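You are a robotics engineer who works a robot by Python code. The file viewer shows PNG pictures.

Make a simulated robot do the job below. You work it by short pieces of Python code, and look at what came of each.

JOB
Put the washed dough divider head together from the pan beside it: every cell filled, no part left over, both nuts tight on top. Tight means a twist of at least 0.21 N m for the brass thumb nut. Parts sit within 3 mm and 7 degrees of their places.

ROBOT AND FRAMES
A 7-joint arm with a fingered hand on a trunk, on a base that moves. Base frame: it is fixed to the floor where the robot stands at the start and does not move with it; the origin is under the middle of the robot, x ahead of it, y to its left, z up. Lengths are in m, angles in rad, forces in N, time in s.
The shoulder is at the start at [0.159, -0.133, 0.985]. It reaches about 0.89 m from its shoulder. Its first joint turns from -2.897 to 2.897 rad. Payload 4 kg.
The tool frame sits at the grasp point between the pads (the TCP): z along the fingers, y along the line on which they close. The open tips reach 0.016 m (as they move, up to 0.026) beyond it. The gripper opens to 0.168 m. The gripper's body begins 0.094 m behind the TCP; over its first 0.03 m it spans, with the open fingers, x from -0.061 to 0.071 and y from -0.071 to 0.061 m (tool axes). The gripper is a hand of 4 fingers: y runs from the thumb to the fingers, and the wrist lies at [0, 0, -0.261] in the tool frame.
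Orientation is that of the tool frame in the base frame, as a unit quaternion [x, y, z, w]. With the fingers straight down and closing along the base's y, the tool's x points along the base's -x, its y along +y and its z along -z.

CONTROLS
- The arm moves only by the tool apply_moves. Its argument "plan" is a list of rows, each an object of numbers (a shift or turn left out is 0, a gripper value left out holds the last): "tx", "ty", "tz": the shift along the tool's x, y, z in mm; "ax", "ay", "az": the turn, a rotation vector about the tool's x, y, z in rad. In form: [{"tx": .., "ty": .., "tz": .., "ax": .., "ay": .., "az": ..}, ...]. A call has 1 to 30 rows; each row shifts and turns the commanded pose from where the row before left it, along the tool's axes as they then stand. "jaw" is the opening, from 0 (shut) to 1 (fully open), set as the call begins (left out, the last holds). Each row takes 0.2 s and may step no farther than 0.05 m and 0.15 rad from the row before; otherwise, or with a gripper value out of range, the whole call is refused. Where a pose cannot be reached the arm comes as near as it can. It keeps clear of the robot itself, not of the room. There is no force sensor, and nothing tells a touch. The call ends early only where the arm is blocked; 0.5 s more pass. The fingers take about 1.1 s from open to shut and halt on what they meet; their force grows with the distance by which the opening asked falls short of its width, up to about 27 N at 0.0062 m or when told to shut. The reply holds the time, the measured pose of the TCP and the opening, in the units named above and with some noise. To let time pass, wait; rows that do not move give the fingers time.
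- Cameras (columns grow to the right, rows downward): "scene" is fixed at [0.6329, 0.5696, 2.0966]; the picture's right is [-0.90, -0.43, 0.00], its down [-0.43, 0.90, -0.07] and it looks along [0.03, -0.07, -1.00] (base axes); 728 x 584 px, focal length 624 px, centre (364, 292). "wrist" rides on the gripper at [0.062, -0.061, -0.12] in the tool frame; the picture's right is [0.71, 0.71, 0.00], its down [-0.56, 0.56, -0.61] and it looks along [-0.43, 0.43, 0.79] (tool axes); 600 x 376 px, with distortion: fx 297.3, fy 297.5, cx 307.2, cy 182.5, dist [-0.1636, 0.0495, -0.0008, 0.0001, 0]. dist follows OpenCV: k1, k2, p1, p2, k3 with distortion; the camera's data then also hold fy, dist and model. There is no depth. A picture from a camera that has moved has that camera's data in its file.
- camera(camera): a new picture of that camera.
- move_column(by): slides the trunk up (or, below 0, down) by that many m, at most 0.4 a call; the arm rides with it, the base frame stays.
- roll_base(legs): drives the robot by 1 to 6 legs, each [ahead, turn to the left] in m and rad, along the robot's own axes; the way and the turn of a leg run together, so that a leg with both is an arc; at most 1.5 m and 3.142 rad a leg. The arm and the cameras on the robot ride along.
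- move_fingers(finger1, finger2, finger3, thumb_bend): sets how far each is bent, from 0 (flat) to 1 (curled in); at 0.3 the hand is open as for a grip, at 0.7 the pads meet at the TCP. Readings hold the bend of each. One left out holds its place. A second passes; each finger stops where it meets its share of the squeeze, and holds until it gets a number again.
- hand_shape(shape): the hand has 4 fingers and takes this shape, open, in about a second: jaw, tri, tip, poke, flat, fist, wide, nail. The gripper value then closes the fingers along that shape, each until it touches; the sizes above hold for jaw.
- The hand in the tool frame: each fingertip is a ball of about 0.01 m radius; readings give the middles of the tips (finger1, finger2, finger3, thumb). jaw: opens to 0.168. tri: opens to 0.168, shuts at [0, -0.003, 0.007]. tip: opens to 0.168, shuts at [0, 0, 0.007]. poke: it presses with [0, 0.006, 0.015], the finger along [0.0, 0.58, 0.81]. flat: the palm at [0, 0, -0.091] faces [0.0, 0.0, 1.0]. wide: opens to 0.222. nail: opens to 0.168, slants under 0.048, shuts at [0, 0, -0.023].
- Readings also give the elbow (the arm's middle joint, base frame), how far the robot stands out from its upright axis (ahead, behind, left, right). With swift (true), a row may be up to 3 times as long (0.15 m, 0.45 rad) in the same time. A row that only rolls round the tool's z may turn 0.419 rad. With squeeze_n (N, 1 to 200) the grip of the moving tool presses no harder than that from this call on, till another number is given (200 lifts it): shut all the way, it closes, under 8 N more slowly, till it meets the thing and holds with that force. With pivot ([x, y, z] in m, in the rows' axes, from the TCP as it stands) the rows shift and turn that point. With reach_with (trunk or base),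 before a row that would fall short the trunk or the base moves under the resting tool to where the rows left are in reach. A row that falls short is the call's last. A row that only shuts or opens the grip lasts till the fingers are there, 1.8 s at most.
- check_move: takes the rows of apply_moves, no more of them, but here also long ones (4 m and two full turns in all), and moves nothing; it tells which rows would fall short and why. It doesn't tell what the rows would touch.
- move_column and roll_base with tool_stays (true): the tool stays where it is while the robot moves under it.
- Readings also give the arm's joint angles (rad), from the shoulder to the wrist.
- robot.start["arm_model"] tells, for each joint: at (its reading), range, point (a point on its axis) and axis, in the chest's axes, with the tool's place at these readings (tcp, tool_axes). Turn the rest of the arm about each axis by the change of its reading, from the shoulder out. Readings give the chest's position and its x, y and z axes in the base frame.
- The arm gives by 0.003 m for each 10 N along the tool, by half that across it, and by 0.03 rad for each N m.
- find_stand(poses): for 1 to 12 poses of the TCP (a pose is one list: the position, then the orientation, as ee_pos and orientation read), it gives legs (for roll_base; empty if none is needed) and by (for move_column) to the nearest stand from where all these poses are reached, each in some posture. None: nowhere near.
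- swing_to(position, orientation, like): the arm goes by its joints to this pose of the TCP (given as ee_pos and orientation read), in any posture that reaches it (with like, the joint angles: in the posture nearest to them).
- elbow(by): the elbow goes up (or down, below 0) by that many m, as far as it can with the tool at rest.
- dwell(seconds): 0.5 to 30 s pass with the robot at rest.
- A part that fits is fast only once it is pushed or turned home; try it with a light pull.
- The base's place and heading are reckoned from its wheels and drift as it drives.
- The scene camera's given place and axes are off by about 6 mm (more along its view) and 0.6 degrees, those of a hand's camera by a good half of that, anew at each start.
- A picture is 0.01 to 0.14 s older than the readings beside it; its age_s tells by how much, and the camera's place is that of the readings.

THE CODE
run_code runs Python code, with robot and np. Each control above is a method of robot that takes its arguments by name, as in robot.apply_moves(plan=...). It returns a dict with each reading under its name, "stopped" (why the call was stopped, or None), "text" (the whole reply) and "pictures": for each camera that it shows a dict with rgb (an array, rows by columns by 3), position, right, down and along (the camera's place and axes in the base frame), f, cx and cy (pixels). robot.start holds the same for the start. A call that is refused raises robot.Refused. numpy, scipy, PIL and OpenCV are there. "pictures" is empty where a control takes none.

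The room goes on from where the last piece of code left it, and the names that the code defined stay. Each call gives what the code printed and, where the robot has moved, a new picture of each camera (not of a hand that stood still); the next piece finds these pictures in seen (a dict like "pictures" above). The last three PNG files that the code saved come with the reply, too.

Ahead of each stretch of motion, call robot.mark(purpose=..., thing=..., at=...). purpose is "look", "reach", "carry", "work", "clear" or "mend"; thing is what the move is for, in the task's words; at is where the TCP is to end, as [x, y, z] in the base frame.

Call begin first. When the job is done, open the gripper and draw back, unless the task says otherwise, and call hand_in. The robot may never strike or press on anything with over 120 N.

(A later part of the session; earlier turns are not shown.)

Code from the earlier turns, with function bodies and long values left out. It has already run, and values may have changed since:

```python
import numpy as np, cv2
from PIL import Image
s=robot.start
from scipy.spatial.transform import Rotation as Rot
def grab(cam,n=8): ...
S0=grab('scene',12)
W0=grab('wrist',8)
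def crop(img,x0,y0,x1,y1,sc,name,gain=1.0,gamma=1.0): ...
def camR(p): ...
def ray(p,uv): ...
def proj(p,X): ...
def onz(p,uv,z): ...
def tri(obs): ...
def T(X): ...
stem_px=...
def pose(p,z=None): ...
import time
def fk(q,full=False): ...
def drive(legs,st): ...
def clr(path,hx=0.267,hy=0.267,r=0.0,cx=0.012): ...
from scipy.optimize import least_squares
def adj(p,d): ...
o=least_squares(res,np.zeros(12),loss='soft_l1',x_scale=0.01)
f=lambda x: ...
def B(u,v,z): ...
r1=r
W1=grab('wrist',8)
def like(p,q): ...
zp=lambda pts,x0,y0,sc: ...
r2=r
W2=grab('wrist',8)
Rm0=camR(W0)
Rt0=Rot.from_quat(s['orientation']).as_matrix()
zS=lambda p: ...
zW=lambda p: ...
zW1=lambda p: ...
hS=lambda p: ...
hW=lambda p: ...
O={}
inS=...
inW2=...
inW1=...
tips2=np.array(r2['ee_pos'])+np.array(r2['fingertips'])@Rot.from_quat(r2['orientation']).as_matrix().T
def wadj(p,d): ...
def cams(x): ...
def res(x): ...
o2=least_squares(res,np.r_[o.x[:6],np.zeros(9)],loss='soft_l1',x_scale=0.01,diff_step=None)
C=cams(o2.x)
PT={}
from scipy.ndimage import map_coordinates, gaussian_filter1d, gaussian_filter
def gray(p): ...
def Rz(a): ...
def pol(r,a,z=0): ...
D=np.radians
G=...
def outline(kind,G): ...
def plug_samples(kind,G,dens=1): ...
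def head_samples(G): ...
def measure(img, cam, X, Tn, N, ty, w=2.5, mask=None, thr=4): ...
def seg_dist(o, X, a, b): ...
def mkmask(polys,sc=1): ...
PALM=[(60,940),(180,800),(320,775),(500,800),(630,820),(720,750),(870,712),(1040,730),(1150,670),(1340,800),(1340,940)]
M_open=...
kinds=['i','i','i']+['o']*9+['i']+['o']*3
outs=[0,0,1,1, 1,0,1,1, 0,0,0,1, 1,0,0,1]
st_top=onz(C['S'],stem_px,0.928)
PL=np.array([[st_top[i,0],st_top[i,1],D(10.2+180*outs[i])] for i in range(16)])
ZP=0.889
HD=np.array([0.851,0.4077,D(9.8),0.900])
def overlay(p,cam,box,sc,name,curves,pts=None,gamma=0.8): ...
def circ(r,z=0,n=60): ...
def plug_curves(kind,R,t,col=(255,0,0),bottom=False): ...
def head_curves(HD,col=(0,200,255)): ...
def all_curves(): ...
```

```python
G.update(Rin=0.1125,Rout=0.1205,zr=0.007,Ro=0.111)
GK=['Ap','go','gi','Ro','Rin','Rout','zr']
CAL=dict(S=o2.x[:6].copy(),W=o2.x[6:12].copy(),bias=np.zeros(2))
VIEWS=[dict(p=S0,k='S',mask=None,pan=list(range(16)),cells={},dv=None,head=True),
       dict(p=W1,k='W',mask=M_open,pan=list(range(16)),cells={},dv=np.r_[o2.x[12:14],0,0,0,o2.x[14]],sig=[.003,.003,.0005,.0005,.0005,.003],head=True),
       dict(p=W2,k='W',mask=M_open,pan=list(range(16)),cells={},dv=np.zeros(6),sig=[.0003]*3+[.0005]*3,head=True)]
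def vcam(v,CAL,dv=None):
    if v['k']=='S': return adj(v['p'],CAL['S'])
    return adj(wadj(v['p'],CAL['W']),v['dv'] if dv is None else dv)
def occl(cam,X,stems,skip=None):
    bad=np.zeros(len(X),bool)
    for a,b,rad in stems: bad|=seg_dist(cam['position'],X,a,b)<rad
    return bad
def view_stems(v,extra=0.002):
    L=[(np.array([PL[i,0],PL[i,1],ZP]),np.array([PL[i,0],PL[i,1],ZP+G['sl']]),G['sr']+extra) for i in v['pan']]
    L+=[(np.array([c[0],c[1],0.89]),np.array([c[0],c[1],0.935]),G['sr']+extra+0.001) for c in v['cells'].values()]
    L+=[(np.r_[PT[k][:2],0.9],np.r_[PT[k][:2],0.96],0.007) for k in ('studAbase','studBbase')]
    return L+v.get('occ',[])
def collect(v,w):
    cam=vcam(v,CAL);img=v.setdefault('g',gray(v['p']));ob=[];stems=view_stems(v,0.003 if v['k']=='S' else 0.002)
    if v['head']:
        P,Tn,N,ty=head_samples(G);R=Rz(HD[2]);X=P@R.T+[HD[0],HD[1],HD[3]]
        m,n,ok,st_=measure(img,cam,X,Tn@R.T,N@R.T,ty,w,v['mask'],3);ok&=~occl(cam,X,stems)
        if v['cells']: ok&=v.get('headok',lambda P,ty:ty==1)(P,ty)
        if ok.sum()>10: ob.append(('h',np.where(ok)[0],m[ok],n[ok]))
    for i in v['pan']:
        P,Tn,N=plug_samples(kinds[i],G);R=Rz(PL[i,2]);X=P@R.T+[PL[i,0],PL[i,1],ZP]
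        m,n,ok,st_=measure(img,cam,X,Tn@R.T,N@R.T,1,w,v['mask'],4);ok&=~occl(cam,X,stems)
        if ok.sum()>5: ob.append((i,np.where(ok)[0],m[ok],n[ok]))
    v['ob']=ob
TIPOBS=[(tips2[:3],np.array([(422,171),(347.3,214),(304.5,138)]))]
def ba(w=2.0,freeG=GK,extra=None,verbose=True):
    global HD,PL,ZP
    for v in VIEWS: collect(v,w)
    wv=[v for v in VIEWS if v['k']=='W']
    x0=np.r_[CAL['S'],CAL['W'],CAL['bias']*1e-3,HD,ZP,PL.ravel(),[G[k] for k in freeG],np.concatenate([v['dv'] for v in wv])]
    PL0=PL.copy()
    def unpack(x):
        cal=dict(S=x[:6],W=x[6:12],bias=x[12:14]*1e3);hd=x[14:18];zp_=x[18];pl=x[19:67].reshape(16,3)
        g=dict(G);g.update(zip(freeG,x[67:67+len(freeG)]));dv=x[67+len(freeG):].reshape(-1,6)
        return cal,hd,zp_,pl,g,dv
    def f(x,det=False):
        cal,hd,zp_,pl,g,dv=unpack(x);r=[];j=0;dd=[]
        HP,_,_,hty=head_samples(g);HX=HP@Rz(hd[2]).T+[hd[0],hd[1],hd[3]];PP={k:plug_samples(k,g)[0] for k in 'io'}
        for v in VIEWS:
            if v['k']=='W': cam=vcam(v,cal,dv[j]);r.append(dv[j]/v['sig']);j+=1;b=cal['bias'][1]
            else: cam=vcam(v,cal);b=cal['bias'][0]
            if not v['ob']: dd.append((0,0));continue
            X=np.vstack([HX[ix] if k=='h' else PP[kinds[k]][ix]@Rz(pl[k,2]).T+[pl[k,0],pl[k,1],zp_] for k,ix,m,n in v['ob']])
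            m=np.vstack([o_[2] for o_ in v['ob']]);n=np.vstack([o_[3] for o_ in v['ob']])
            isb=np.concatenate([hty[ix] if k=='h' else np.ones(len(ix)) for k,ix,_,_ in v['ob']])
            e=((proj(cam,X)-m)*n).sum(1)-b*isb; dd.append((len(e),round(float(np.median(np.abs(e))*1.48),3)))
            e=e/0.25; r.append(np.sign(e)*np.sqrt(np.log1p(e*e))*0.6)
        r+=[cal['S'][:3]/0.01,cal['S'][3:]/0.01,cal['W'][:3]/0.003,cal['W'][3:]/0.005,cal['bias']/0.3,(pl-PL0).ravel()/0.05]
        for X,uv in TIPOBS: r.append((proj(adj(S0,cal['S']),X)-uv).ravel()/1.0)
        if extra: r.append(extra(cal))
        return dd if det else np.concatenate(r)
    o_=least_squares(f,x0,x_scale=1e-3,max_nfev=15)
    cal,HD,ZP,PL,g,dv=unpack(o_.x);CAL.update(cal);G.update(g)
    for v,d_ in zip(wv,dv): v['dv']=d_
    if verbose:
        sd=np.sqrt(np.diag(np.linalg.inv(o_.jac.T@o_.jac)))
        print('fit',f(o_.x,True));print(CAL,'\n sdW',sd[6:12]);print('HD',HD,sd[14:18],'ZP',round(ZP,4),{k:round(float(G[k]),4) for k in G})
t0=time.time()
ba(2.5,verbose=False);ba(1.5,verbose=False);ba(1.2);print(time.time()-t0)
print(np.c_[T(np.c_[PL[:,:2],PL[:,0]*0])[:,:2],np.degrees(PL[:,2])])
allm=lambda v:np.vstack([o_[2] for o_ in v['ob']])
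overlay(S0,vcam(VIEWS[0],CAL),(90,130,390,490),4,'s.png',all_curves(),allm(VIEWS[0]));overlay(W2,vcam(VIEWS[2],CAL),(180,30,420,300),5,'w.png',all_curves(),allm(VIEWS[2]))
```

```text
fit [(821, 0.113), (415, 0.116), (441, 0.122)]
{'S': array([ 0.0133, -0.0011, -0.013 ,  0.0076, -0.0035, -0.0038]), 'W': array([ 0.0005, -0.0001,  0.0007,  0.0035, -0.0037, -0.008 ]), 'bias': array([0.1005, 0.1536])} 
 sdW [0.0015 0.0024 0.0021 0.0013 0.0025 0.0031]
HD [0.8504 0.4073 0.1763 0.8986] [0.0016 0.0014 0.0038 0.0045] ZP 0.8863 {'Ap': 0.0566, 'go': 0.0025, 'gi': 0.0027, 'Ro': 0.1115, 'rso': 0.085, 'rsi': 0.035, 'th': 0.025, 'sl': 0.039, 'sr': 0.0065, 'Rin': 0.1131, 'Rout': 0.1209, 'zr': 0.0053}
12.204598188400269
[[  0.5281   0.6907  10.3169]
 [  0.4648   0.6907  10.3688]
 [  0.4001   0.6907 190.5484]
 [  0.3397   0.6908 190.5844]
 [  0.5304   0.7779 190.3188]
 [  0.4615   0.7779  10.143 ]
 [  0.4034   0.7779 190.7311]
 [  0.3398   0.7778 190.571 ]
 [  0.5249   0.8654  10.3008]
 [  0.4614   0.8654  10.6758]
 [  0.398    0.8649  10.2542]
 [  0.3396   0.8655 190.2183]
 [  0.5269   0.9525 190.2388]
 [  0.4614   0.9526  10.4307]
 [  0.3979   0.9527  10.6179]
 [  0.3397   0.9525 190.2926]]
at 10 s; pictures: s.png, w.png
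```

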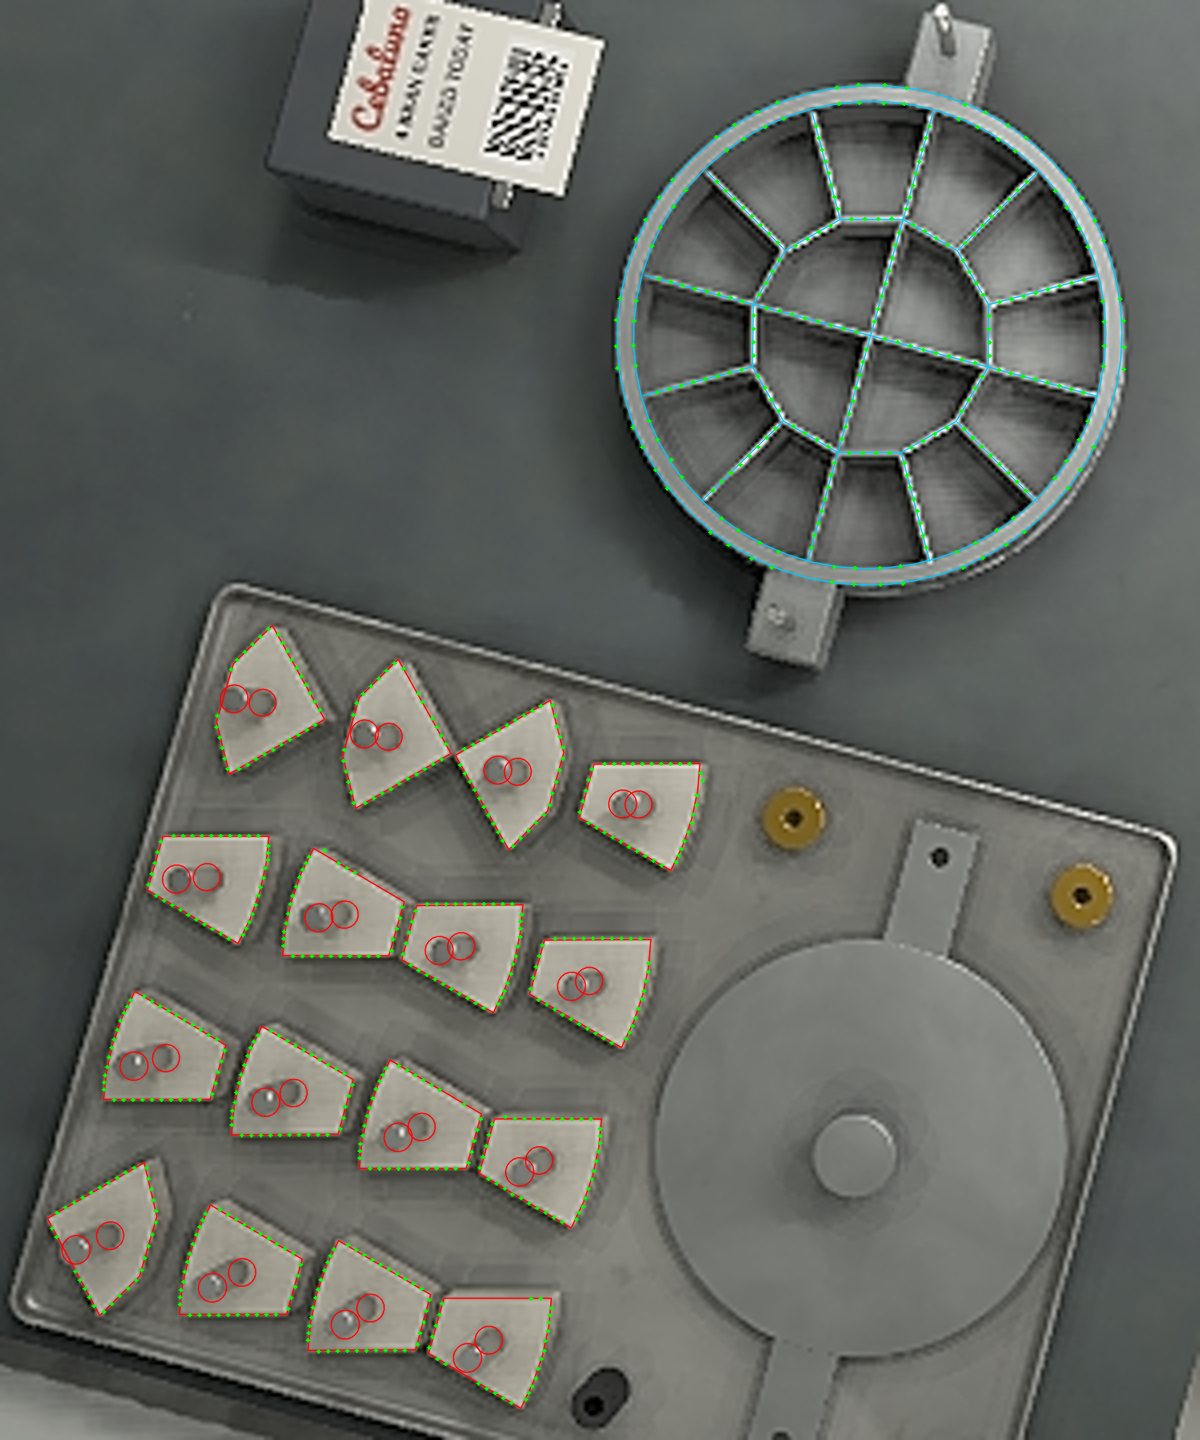

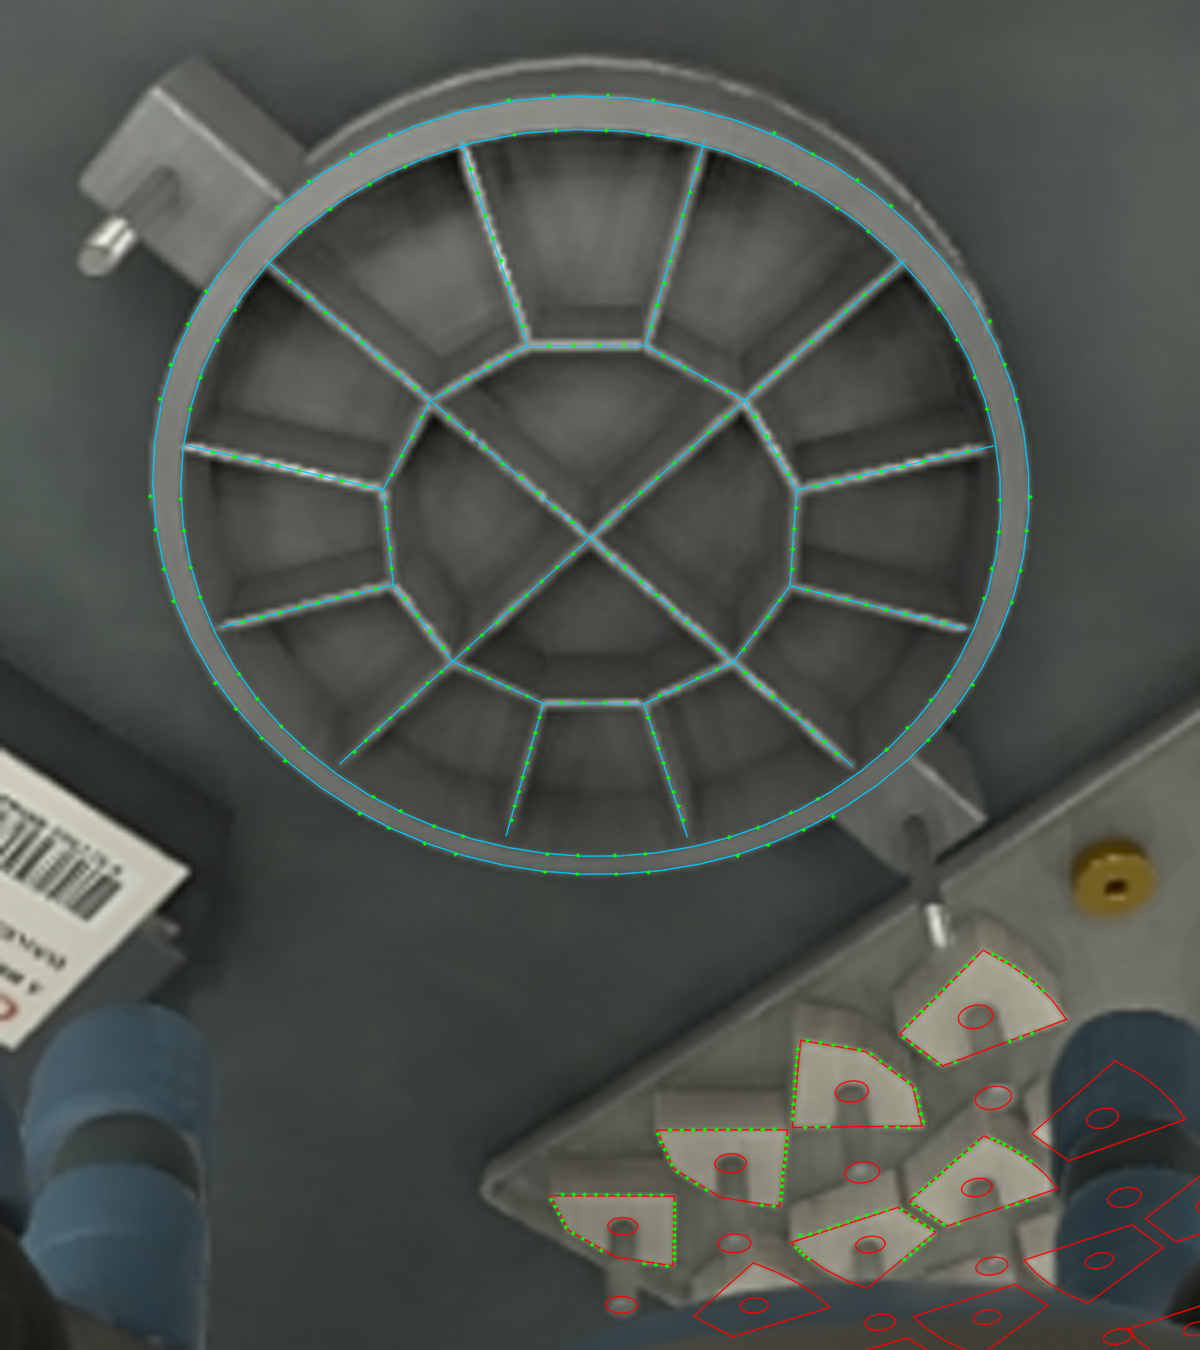

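```python
cW=vcam(VIEWS[2],CAL)
def z_on_vertical(cam,uv,xy):
    v=ray(cam,uv)[0];t=((xy-cam['position'][:2])@v[:2])/(v[:2]@v[:2]);return (cam['position']+t*v)[2]
Hc=lambda r,a: HD[:2]+r*np.array([np.cos(HD[2]+D(a)),np.sin(HD[2]+D(a))])
print('floor',z_on_vertical(cW,(180+592/5,30+492/5),Hc(0.001,225)),z_on_vertical(cW,(180+590/5,30+306/5),Hc(0.0573,225)),z_on_vertical(cW,(180+595/5,30+657/5),Hc(0.0558,45)))
print('plug bottom',z_on_vertical(cW,zW((600,530)),onz(cW,zW((598,607)),ZP)[0,:2]),'stem top',z_on_vertical(cW,zW((1150,542)),PL[3,:2]+0.0027*np.array([np.cos(PL[3,2]),np.sin(PL[3,2])])))
for i in range(16):
    d=0.0027 if kinds[i]=='o' else -0.0006
    PL[i,:2]+=d*np.array([np.cos(PL[i,2]),np.sin(PL[i,2])])
G['rso']+=0.0027;G['rsi']-=0.0006
PM=np.array([0.062,-0.061,-0.12]);al=np.array([-0.4352,0.4352,0.7882]);al/=np.linalg.norm(al);rt=np.array([1,1,0])/np.sqrt(2);RM=np.array([rt,np.cross(al,rt),al]).T
def toolpose(p):
    U,_,Vt=np.linalg.svd(camR(p)@RM.T);R=U@Vt; return np.array(p['position'])-R@PM,R
for p_,rr in ((W0,s),(W1,r1),(W2,r2)): print(toolpose(p_)[0]-rr['ee_pos'],Rot.from_matrix(Rot.from_quat(rr['orientation']).as_matrix().T@toolpose(p_)[1]).as_rotvec())
def Rhand(kappa,tilt=0,lean=0):
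    a=D(kappa-45);R=np.array([[np.cos(a),np.sin(a),0],[np.sin(a),-np.cos(a),0],[0,0,-1]])
    return Rot.from_rotvec(D(tilt)*np.array([-np.sin(D(lean)),np.cos(D(lean)),0])).as_matrix()@R
def finger_pts(rt):
    sl=np.interp(rt,[0.01,0.0165,0.025,0.04,0.0935],D(np.array([35.6,31,26,17,-21])));zt=np.interp(rt,[0.01,0.025,0.05,0.0935],[0.007,0.011,0.014,0.007])
    k=np.array([rt+0.047*np.sin(sl),zt-0.047*np.cos(sl)]);tp=np.array([rt,zt]);b=np.array([0.045,-0.119])
    rz=np.r_[tp+(k-tp)*np.linspace(0,1,10)[:,None],k+(b-k)*np.linspace(0.1,1,10)[:,None]];rad=np.r_[np.linspace(0.0102,0.013,10),np.full(10,0.0135)]
    return np.vstack([np.c_[rz[:,0]*np.cos(a),rz[:,0]*np.sin(a),rz[:,1]] for a in D(np.array([0,90,180,270]))]),np.tile(rad,4),zt
def hand_pts(rt):
    P,rad,zt=finger_pts(rt)
    return np.r_[P,[[0,0,-0.135],PM,[0,0,-0.261]]],np.r_[rad,0.066,0.028,0.065]
def clearance(p,R,rt,stems,wall=True):
    P,rad=hand_pts(rt);X=p+P@R.T;m=9
    for x,y,zt,r_ in stems:
        dh=np.hypot(X[:,0]-x,X[:,1]-y)-r_;dz=X[:,2]-zt
        m=min(m,(np.where(dz>0,np.hypot(np.maximum(dh,0),dz),dh)-rad).min())
    wl=(1.038-T(X)[:,1]-rad).min()
    return m,wl,(X[:,2]-rad).min()
J1=np.array([0.3858,0.2719])+0.06*np.array([np.cos(0.173),np.sin(0.173)])
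for i in range(16):
    d=PL[i,:2]-J1;print(i,kinds[i],outs[i],np.linalg.norm(d).round(3),np.degrees(np.arctan2(d[1],d[0])).round(0))
def rows_for(poses,p0,R0):
    rows=[]
    for p,R in poses:
        t=R0.T@(p-p0)*1000;a=Rot.from_matrix(R0.T@R).as_rotvec()
        rows.append(dict(tx=float(t[0]),ty=float(t[1]),tz=float(t[2]),ax=float(a[0]),ay=float(a[1]),az=float(a[2])));p0,R0=p,R
    return rows
pc,Rc=toolpose(W2)
def chk(poses):
    try: return robot.check_move(plan=rows_for(poses,*toolpose(robot.camera(camera='wrist')['pictures']['wrist'])))['text']
    except robot.Refused as e: return 'REFUSED '+str(e)
for i,tl in ((3,0),(11,0),(0,8),(4,16),(8,28),(12,36),(12,40)):
    d=PL[i,:2]-J1;az=np.degrees(np.arctan2(d[1],d[0]));R=Rhand(az-90,tl,az+180)
    g=np.r_[PL[i,:2],0.913]-R[:,2]*0.0085
    print(i,tl,chk([(np.r_[0.82,0.66,1.0],R),(g+[0,0,0.035],R),(g,R)]))
```

```text
floor 0.8727289319437145 0.871491128048801 0.8744708984851548
plug bottom 0.8663834620154027 stem top 0.9258942064412945
[ 0.0014 -0.0002  0.0019] [-0.0005  0.0006  0.    ]
[ 0.0016 -0.0014 -0.002 ] [-0.0001  0.001   0.0003]
[ 0.0011 -0.001  -0.0002] [0.0001 0.0012 0.0007]
0 i 0 0.722 35.0
1 i 0 0.665 37.0
2 i 1 0.609 39.0
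3 o 1 0.554 43.0
4 o 1 0.762 40.0
5 o 0 0.708 43.0
6 o 1 0.656 46.0
7 o 1 0.605 50.0
8 o 0 0.81 46.0
9 o 0 0.759 49.0
10 o 0 0.71 52.0
11 o 1 0.664 55.0
12 i 1 0.863 51.0
13 o 0 0.816 53.0
14 o 0 0.771 57.0
15 o 1 0.729 60.0
3 0 every row is in reach
fingertips at the last pose, as now bent (base frame): [[0.847, 0.566, 0.915], [0.757, 0.663, 0.915], [0.854, 0.752, 0.915], [0.943, 0.655, 0.915]]
11 0 every row is in reach
fingertips at the last pose, as now bent (base frame): [[0.836, 0.739, 0.915], [0.728, 0.814, 0.915], [0.802, 0.922, 0.915], [0.91, 0.848, 0.915]]
0 8 every row is in reach
fingertips at the last pose, as now bent (base frame): [[1.021, 0.602, 0.906], [0.947, 0.71, 0.906], [1.054, 0.784, 0.924], [1.129, 0.676, 0.924]]
4 16 every row is in reach
fingertips at the last pose, as now bent (base frame): [[1.017, 0.688, 0.897], [0.931, 0.787, 0.897], [1.027, 0.87, 0.933], [1.113, 0.77, 0.933]]
8 28 every row is in reach
fingertips at the last pose, as now bent (base frame): [[1.013, 0.777, 0.884], [0.919, 0.869, 0.884], [0.999, 0.952, 0.946], [1.094, 0.86, 0.946]]
12 36 every row is in reach
fingertips at the last pose, as now bent (base frame): [[1.008, 0.867, 0.876], [0.906, 0.951, 0.876], [0.973, 1.033, 0.953], [1.075, 0.949, 0.954]]
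12 40 every row is in reach
fingertips at the last pose, as now bent (base frame): [[1.009, 0.869, 0.872], [0.908, 0.953, 0.872], [0.971, 1.03, 0.957], [1.073, 0.947, 0.957]]
at 10 s; pictures: scene, wrist
```

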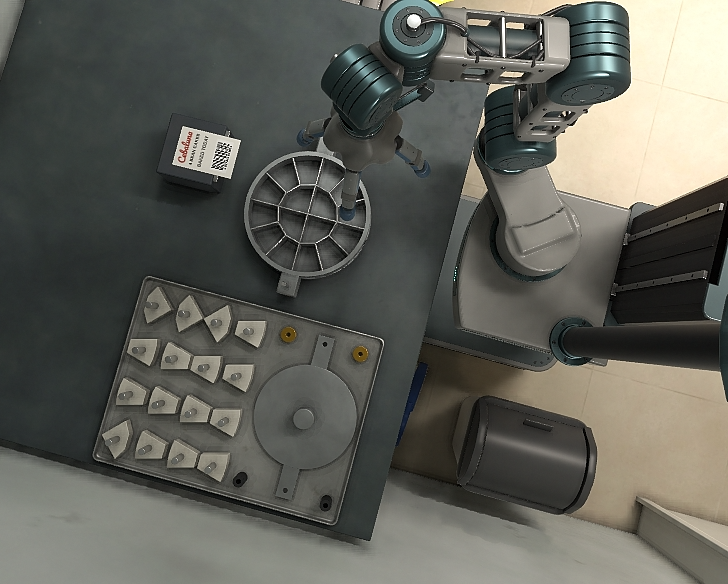

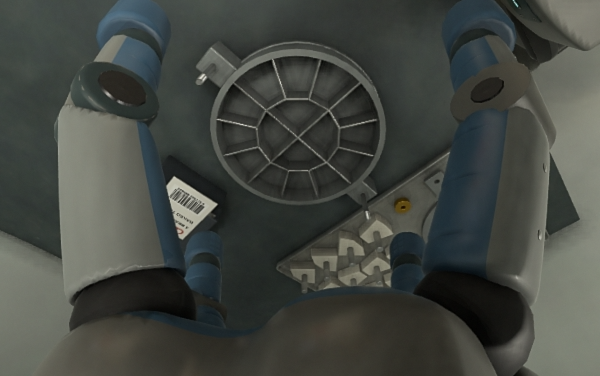

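```python
from scipy.spatial.transform import Slerp
ZFL=0.872; G['th']=0.023
def cell_pose(kind,ang):
    k0,stp=(15,30) if kind=='o' else (45,90)
    a=HD[2]+D(k0+stp*round((ang-np.degrees(HD[2])-k0)/stp));r_=G['rso'] if kind=='o' else G['rsi']
    return np.array([HD[0]+r_*np.cos(a),HD[1]+r_*np.sin(a),a])
# plug, cell, tilt, lean, camera side
PLAN=[(3,265,0,0,190),(7,235,0,0,190),(15,115,10,245,190),(10,85,7,232,100),(5,55,7,223,100),(14,25,19,237,147),(9,-5,17,229,139),(13,-35,28,233,143),(8,-65,27,226,136),(12,145,37,231,141),
      (4,175,17,220,130),(11,145,0,0,190),(6,205,0,0,190),(2,235,0,0,190),(1,55,0,0,145),(0,-35,8,215,145)]
def grasp_pose(i,tl,ln,ka,depth=None):
    R=Rhand(ka,tl,ln);depth=depth or 0.011+0.013*np.tan(D(tl))*0.8
    return np.r_[PL[i,:2],ZP+G['sl']-depth]-R[:,2]*0.0085,R
pan=list(range(16));filled={}
studs=[(*PT[k][:2],0.958,0.004) for k in ('studAbase','studBbase')]
for i,ca,tl,ln,ka in PLAN:
    g,R=grasp_pose(i,tl,ln,ka);pan.remove(i)
    a=clearance(g,R,0.025,[(*PL[j,:2],ZP+G['sl'],0.0065) for j in pan] or [(0,0,0,0)])
    c=cell_pose(kinds[i],ca);Q=Rz(c[2]-PL[i,2]);zt=ZFL+G['th']
    g2=np.r_[c[:2],zt]+Q@(g-np.r_[PL[i,:2],ZP]);R2=Q@R
    b=clearance(g2,R2,0.021,[(*c_[:2],zt+G['sl'],0.0065) for c_ in filled.values()]+studs);filled[i]=c
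    t=chk([(np.r_[0.80,0.62,1.03],R),(g+[0,0,0.06],R),(g,R),(g+[0,0,0.06],R),(np.r_[0.85,0.62,1.03],R),(g2+[0,0,0.1],R2),(g2,R2)])
    print(i,ca,tl,'pick',np.round(a,4),'place',np.round(b,4),t.split('fingertips')[0].strip())
```

```text
3 265 0 pick [0.0286 0.2812 0.9016] place [0.0056 0.6118 0.9114] every row is in reach
7 235 0 pick [0.0285 0.1942 0.9016] place [0.007  0.589  0.9114] every row is in reach
15 115 10 pick [0.0294 0.0398 0.8955] place [0.0048 0.3885 0.906 ] every row is in reach
10 85 7 pick [0.0259 0.0688 0.8973] place [0.0085 0.4582 0.9075] every row is in reach
5 55 7 pick [0.0258 0.1538 0.8973] place [0.0083 0.4567 0.9076] every row is in reach
14 25 19 pick [0.0175 0.0277 0.8924] place [0.0034 0.529  0.903 ] every row is in reach
9 -5 17 pick [0.0181 0.0998 0.8933] place [0.0044 0.5227 0.9039] every row is in reach
13 -35 28 pick [0.0207 0.034  0.888 ] place [0.0049 0.5378 0.899 ] every row is in reach
8 -65 27 pick [0.0199 0.1077 0.8885] place [-0.0155  0.5352  0.8995] every row is in reach
12 145 37 pick [0.0894 0.0418 0.8836] place [0.0219 0.4482 0.8949] every row is in reach
4 175 17 pick [0.0266 0.1749 0.8933] place [0.0262 0.4674 0.9039] every row is in reach
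11 145 0 pick [0.051  0.1065 0.9016] place [0.0071 0.4406 0.9114] every row is in reach
6 205 0 pick [0.0488 0.1941 0.9016] place [0.0069 0.5497 0.9114] every row is in reach
2 235 0 pick [0.0284 0.2813 0.9016] place [0.0013 0.5514 0.9114] every row is in reach
1 55 0 pick [0.0109 0.2571 0.9016] place [0.0053 0.5029 0.9114] every row is in reach
0 -35 8 pick [1.5152 0.2644 0.897 ] place [0.0086 0.4964 0.9073] every row is in reach
at 10 s; pictures: scene, wrist
```

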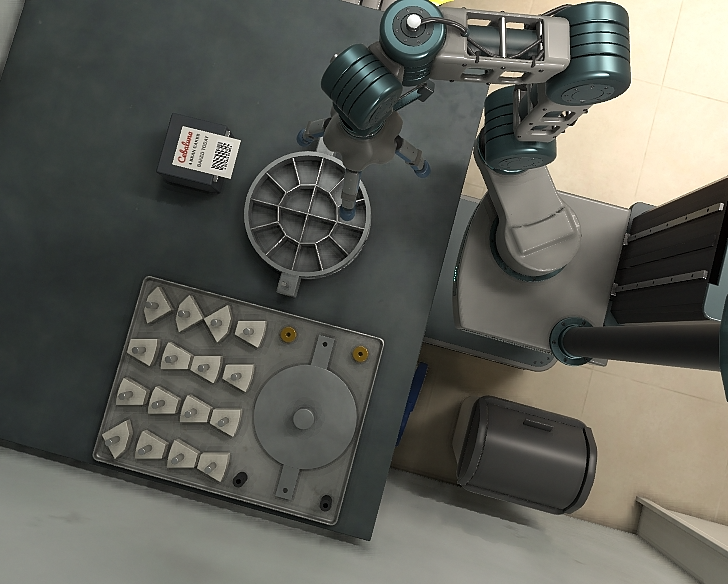

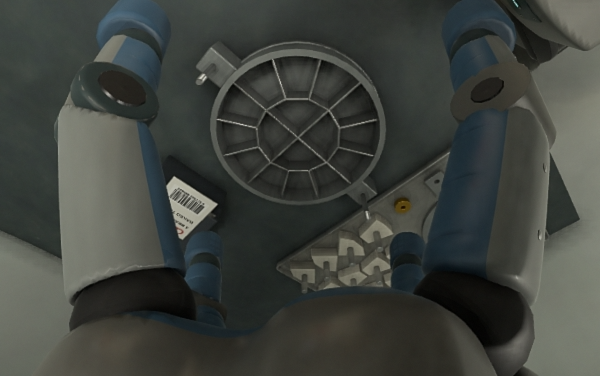

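```python
PLAN=[(3,235,0,0,190),(15,115,10,245,190),(10,85,7,232,100),(5,55,7,223,100),(14,25,19,237,147),(9,-5,17,229,139),(13,-35,28,233,143),(8,-65,27,226,136),(12,145,37,231,141),
      (4,175,17,220,130),(11,145,0,0,190),(6,205,0,0,190),(7,265,0,0,190),(2,235,0,0,190),(1,55,0,0,145),(0,-35,8,215,145)]
LOG=[]
def now():
    return toolpose(robot.camera(camera='wrist')['pictures']['wrist'])
def path(pts,R0,R1,blend=0.04,rot=(0,1),v=0.044,w=0.135,acc=0.014,v0=0.008,v1=0.005,rv=None):
    # rounded polyline; the turn is spread over the part rot (fractions of the length)
    pts=[np.asarray(p_,float) for p_ in pts];Cv=[pts[0]]
    bl=np.broadcast_to(blend,max(len(pts)-2,1))
    for k in range(1,len(pts)-1):
        a,b,c=pts[k-1:k+2];la,lc=np.linalg.norm(a-b),np.linalg.norm(c-b)
        ra=min(bl[k-1],la*(0.5 if k>1 else 0.95));rc=min(bl[k-1],lc*(0.5 if k<len(pts)-2 else 0.95))
        A_=b+(a-b)/la*ra;C_=b+(c-b)/lc*rc
        for t in np.linspace(0,1,16): Cv.append((1-t)**2*A_+2*t*(1-t)*b+t*t*C_)
    Cv.append(pts[-1]);Cv=np.array(Cv);sl=np.r_[0,np.cumsum(np.linalg.norm(np.diff(Cv,axis=0),axis=1)+1e-9)];L=sl[-1]
    ss=np.linspace(0,L,801);Pp=np.stack([np.interp(ss,sl,Cv[:,k]) for k in range(3)],1)
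    if rv is None: rv=Rot.from_matrix(R1@R0.T).as_rotvec()
    u=np.clip((ss/L-rot[0])/(rot[1]-rot[0]),0,1);u=0.5*u+0.5*u*u*(3-2*u)
    ds=L/800;vm=np.minimum(v,w/np.maximum(np.gradient(u,ds)*np.linalg.norm(rv),1e-9))
    vm[0]=min(vm[0],v0);vm[-1]=min(vm[-1],v1)
    for k in range(1,801): vm[k]=min(vm[k],np.sqrt(vm[k-1]**2+2*acc*ds))
    for k in range(799,-1,-1): vm[k]=min(vm[k],np.sqrt(vm[k+1]**2+2*acc*ds))
    tt=np.r_[0,np.cumsum(2*ds/(vm[1:]+vm[:-1]))];n=max(1,int(np.ceil(tt[-1])))
    ti=np.linspace(0,tt[-1],n+1)[1:]
    return [(np.array([np.interp(t,tt,Pp[:,k]) for k in range(3)]),Rot.from_rotvec(rv*np.interp(t,tt,u)).as_matrix()@R0) for t in ti]
def run(poses,start,check=True,quiet=False,**kw):
    rows=rows_for(poses,*start)
    assert len(rows)<=30,len(rows)
    if check:
        t=robot.check_move(plan=rows)['text']
        if not t.startswith('every row is in reach'): raise RuntimeError(t)
    r_=robot.apply_moves(plan=rows,**kw);LOG.append(r_)
    p,R=now();e=(p-poses[-1][0])*1000;ea=Rot.from_matrix(R@poses[-1][1].T).as_rotvec()
    if not quiet: print('rows',len(rows),'t',r_['time'],'stopped',r_['stopped'],'err mm',e.round(2),'deg',np.degrees(ea).round(2),'w',r_['gripper_width'],'q',r_['joint angles'],'chest z',r_['chest position'][2],{k:r_[k] for k in r_ if k not in r2})
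    return r_
i,ca,tl,ln,ka=PLAN[0];g,R=grasp_pose(i,tl,ln,ka);st=now()
ps=path([st[0],g+[0,-0.02,0.13],g+[0,0,0.04]],st[1],R,blend=0.07,rot=(0,0.85))
robot.mark(purpose='reach',thing='outer plug',at=g.round(4).tolist())
r=run(ps,st,jaw=0.18,squeeze_n=10);print(r['text'])
W3=grab('wrist',6);crop(W3['rgb'],0,0,600,376,2.5,'w.png',gamma=0.8)
```

```text
rows 12 t 12.6 stopped None err mm [-0.57 -2.44 -0.75] deg [-0.17  0.09 -0.02] w 0.0286 q [-0.319, -0.36, 0.374, 1.723, 0.003, 1.049, -0.11] chest z 1.105 {"joints allow a turn about the tool's z of": [3.316, -2.967]}
time: 12.6
ee_pos: [0.8505, 0.6572, 0.9623]
orientation: [0.3, 0.954, -0.002, 0.0]
gripper_width: 0.0286
shape: jaw
bend: [0.63, 0.63, 0.63, 0.63]
fingertips: [[0.0249, 0.0, 0.0065], [-0.0005, 0.0243, 0.0074], [-0.0238, 0.0008, 0.0074], [-0.0001, -0.0245, 0.0066]]
joint angles: [-0.319, -0.36, 0.374, 1.723, 0.003, 1.049, -0.11]
elbow: [0.6766, 0.4584, 1.3353]
joints allow a turn about the tool's z of: [3.316, -2.967]
trunk travel left (down, up): [-0.588, 0.002]
robot x, y, heading: [0.3866, 0.2696, 0.171]
stands out: [0.584, 0.262, 0.36, 0.267]
chest position: [0.3858, 0.2722, 1.105]
chest axes: [[0.9851, 0.172, -0.0001], [-0.172, 0.9851, -0.0002], [0.0001, 0.0002, 1.0]]
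at 13 s; pictures: scene, wrist, w.png
```

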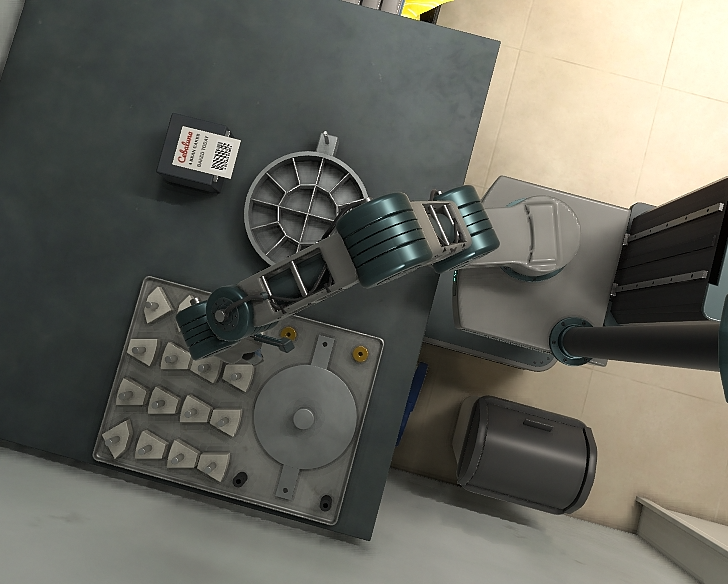

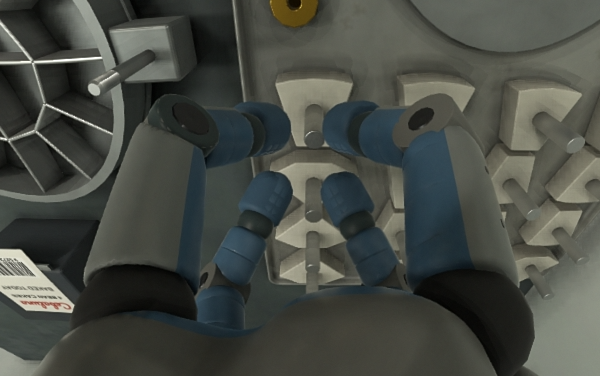

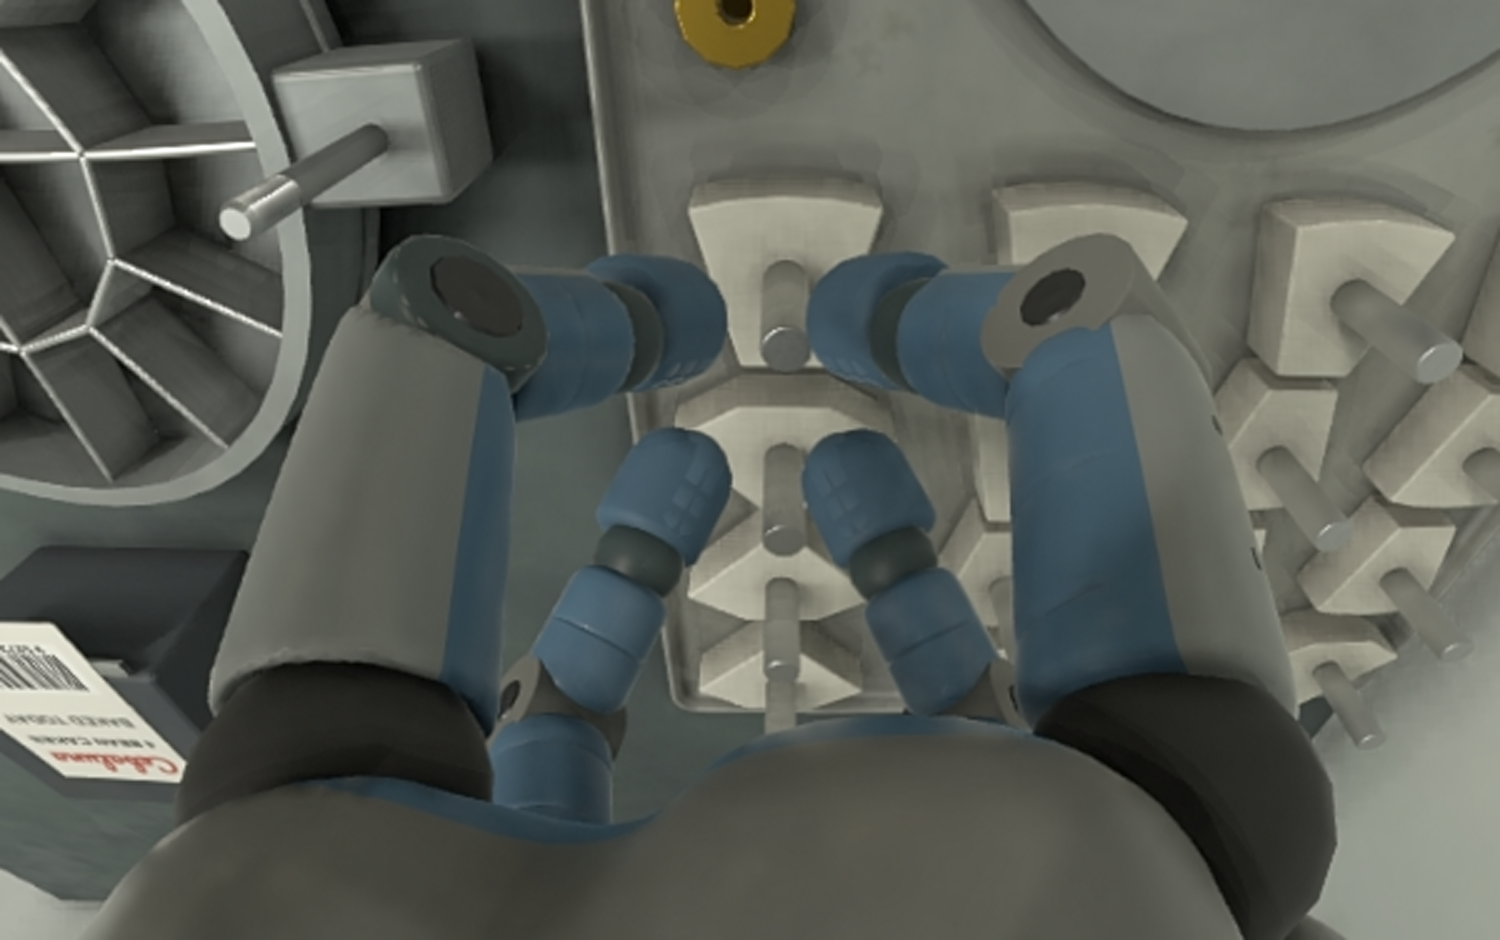

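```python
M_nar=mkmask([PALM,[(175,820),(210,680),(350,305),(400,235),(470,235),(520,268),(590,262),(640,250),(700,265),(728,320),(700,375),(520,420),(505,700),(540,640),(600,510),(650,430),(710,430),(735,480),(690,570),(630,700),(610,830)],
 [(1345,800),(1295,700),(1210,380),(1125,240),(1060,240),(1020,268),(940,262),(880,248),(820,275),(805,330),(830,378),(1005,420),(1010,670),(985,640),(935,510),(885,430),(820,430),(800,480),(845,570),(910,715),(1040,740)]],2.5)
VIEWS.append(dict(p=W3,k='W',mask=M_nar,pan=list(range(16)),cells={},dv=np.zeros(6),sig=[.0003]*3+[.0007]*3,head=True))
v=VIEWS[-1]
def tipcurves(p,cam,ft,col=(255,255,0)):
    pt,Rt=toolpose(p);L=[]
    for t_ in np.array(ft):
        X=pt+Rt@t_;d=X-cam['position'];d/=np.linalg.norm(d);a=np.cross(d,[0,0,1.]);a/=np.linalg.norm(a);b=np.cross(d,a);th=np.linspace(0,2*np.pi,40)[:,None]
        L.append((X+0.01*(a*np.cos(th)+b*np.sin(th)),col))
    return L
overlay(W3,vcam(v,CAL),(0,0,600,376),2.5,'w.png',all_curves()+tipcurves(W3,vcam(v,CAL),r['fingertips']))
```

```text
at 13 s; pictures: w.png
```

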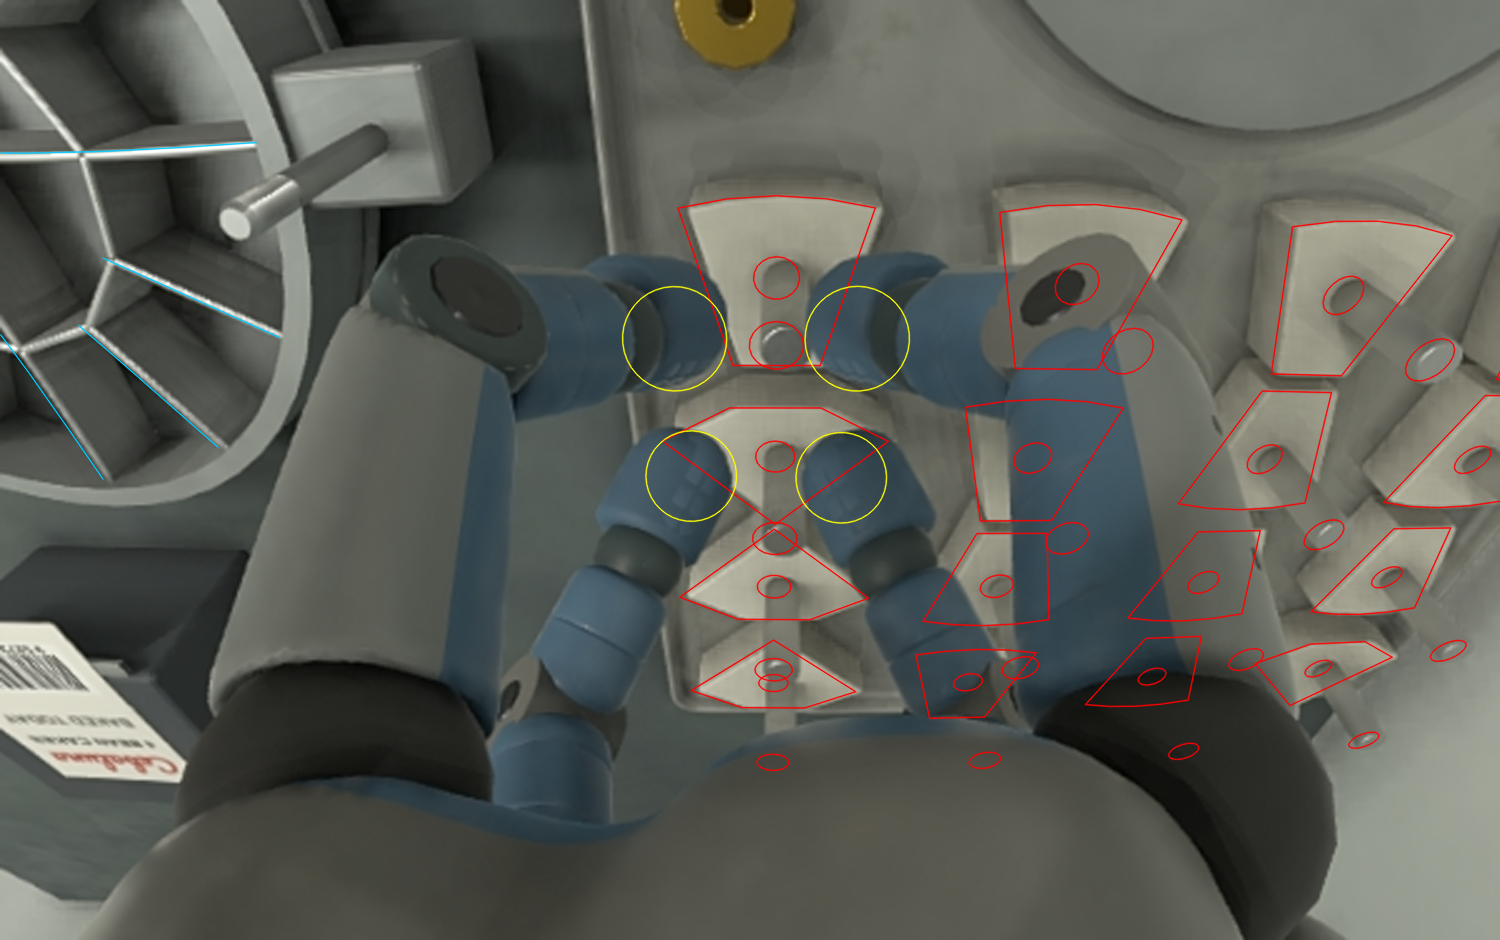

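```python
def align_view(v,ws=(6,4,2.5)):
    for w in ws:
        collect(v,w);HP,_,_,hty=head_samples(G);HX=HP@Rz(HD[2]).T+[HD[0],HD[1],HD[3]];PP={k:plug_samples(k,G)[0] for k in 'io'}
        X=np.vstack([HX[ix] if k=='h' else PP[kinds[k]][ix]@Rz(PL[k,2]).T+[PL[k,0],PL[k,1],ZP] for k,ix,m,n in v['ob']])
        m=np.vstack([o_[2] for o_ in v['ob']]);n=np.vstack([o_[3] for o_ in v['ob']])
        f=lambda d:np.r_[((proj(vcam(v,CAL,d),X)-m)*n).sum(1)/0.7,d[:3]/0.003,d[3:]/0.005]
        v['dv']=least_squares(f,v['dv'],loss='cauchy',x_scale=1e-3).x
    return v['dv']
print(align_view(v));ba(1.5,verbose=False);ba(1.5)
print([x['dv'] for x in VIEWS[1:]])
G['sr']=0.006
overlay(W3,vcam(v,CAL),(0,0,600,376),2.5,'w.png',all_curves()+tipcurves(W3,vcam(v,CAL),r['fingertips']),allm(v))
overlay(W3,vcam(v,CAL),(240,55,400,260),7,'w2.png',all_curves()+tipcurves(W3,vcam(v,CAL),r['fingertips']))
overlay(W3,vcam(v,CAL),(470,60,600,310),6,'w3.png',all_curves()+[(outline('o',G)@Rz(PL[11,2]).T+[PL[11,0],PL[11,1],ZP-G['th']],(0,255,255))])
```

```text
[ 0.0004 -0.0019  0.0006 -0.0008  0.0013 -0.0023]
fit [(817, 0.11), (416, 0.12), (441, 0.121), (296, 0.192)]
{'S': array([ 0.01  , -0.0022, -0.0114,  0.0091, -0.0068, -0.0016]), 'W': array([-0.0006,  0.0004,  0.0016,  0.0041, -0.0032, -0.009 ]), 'bias': array([0.016 , 0.0944])} 
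 sdW [0.0011 0.0019 0.002  0.0008 0.0015 0.002 ]
HD [0.852  0.4079 0.178  0.897 ] [0.0008 0.0008 0.0024 0.0026] ZP 0.8843 {'Ap': 0.0568, 'go': 0.0023, 'gi': 0.0025, 'Ro': 0.1121, 'rso': 0.0877, 'rsi': 0.0344, 'th': 0.023, 'sl': 0.039, 'sr': 0.0065, 'Rin': 0.1134, 'Rout': 0.1214, 'zr': 0.0051}
[array([ 0.0023, -0.0011,  0.0007,  0.    , -0.0002, -0.0009]), array([-0.0001,  0.0001, -0.0001, -0.0001,  0.0001,  0.0004]), array([-0.    , -0.0001, -0.0002,  0.    ,  0.0002, -0.0006])]
at 13 s; pictures: w.png, w2.png, w3.png
```

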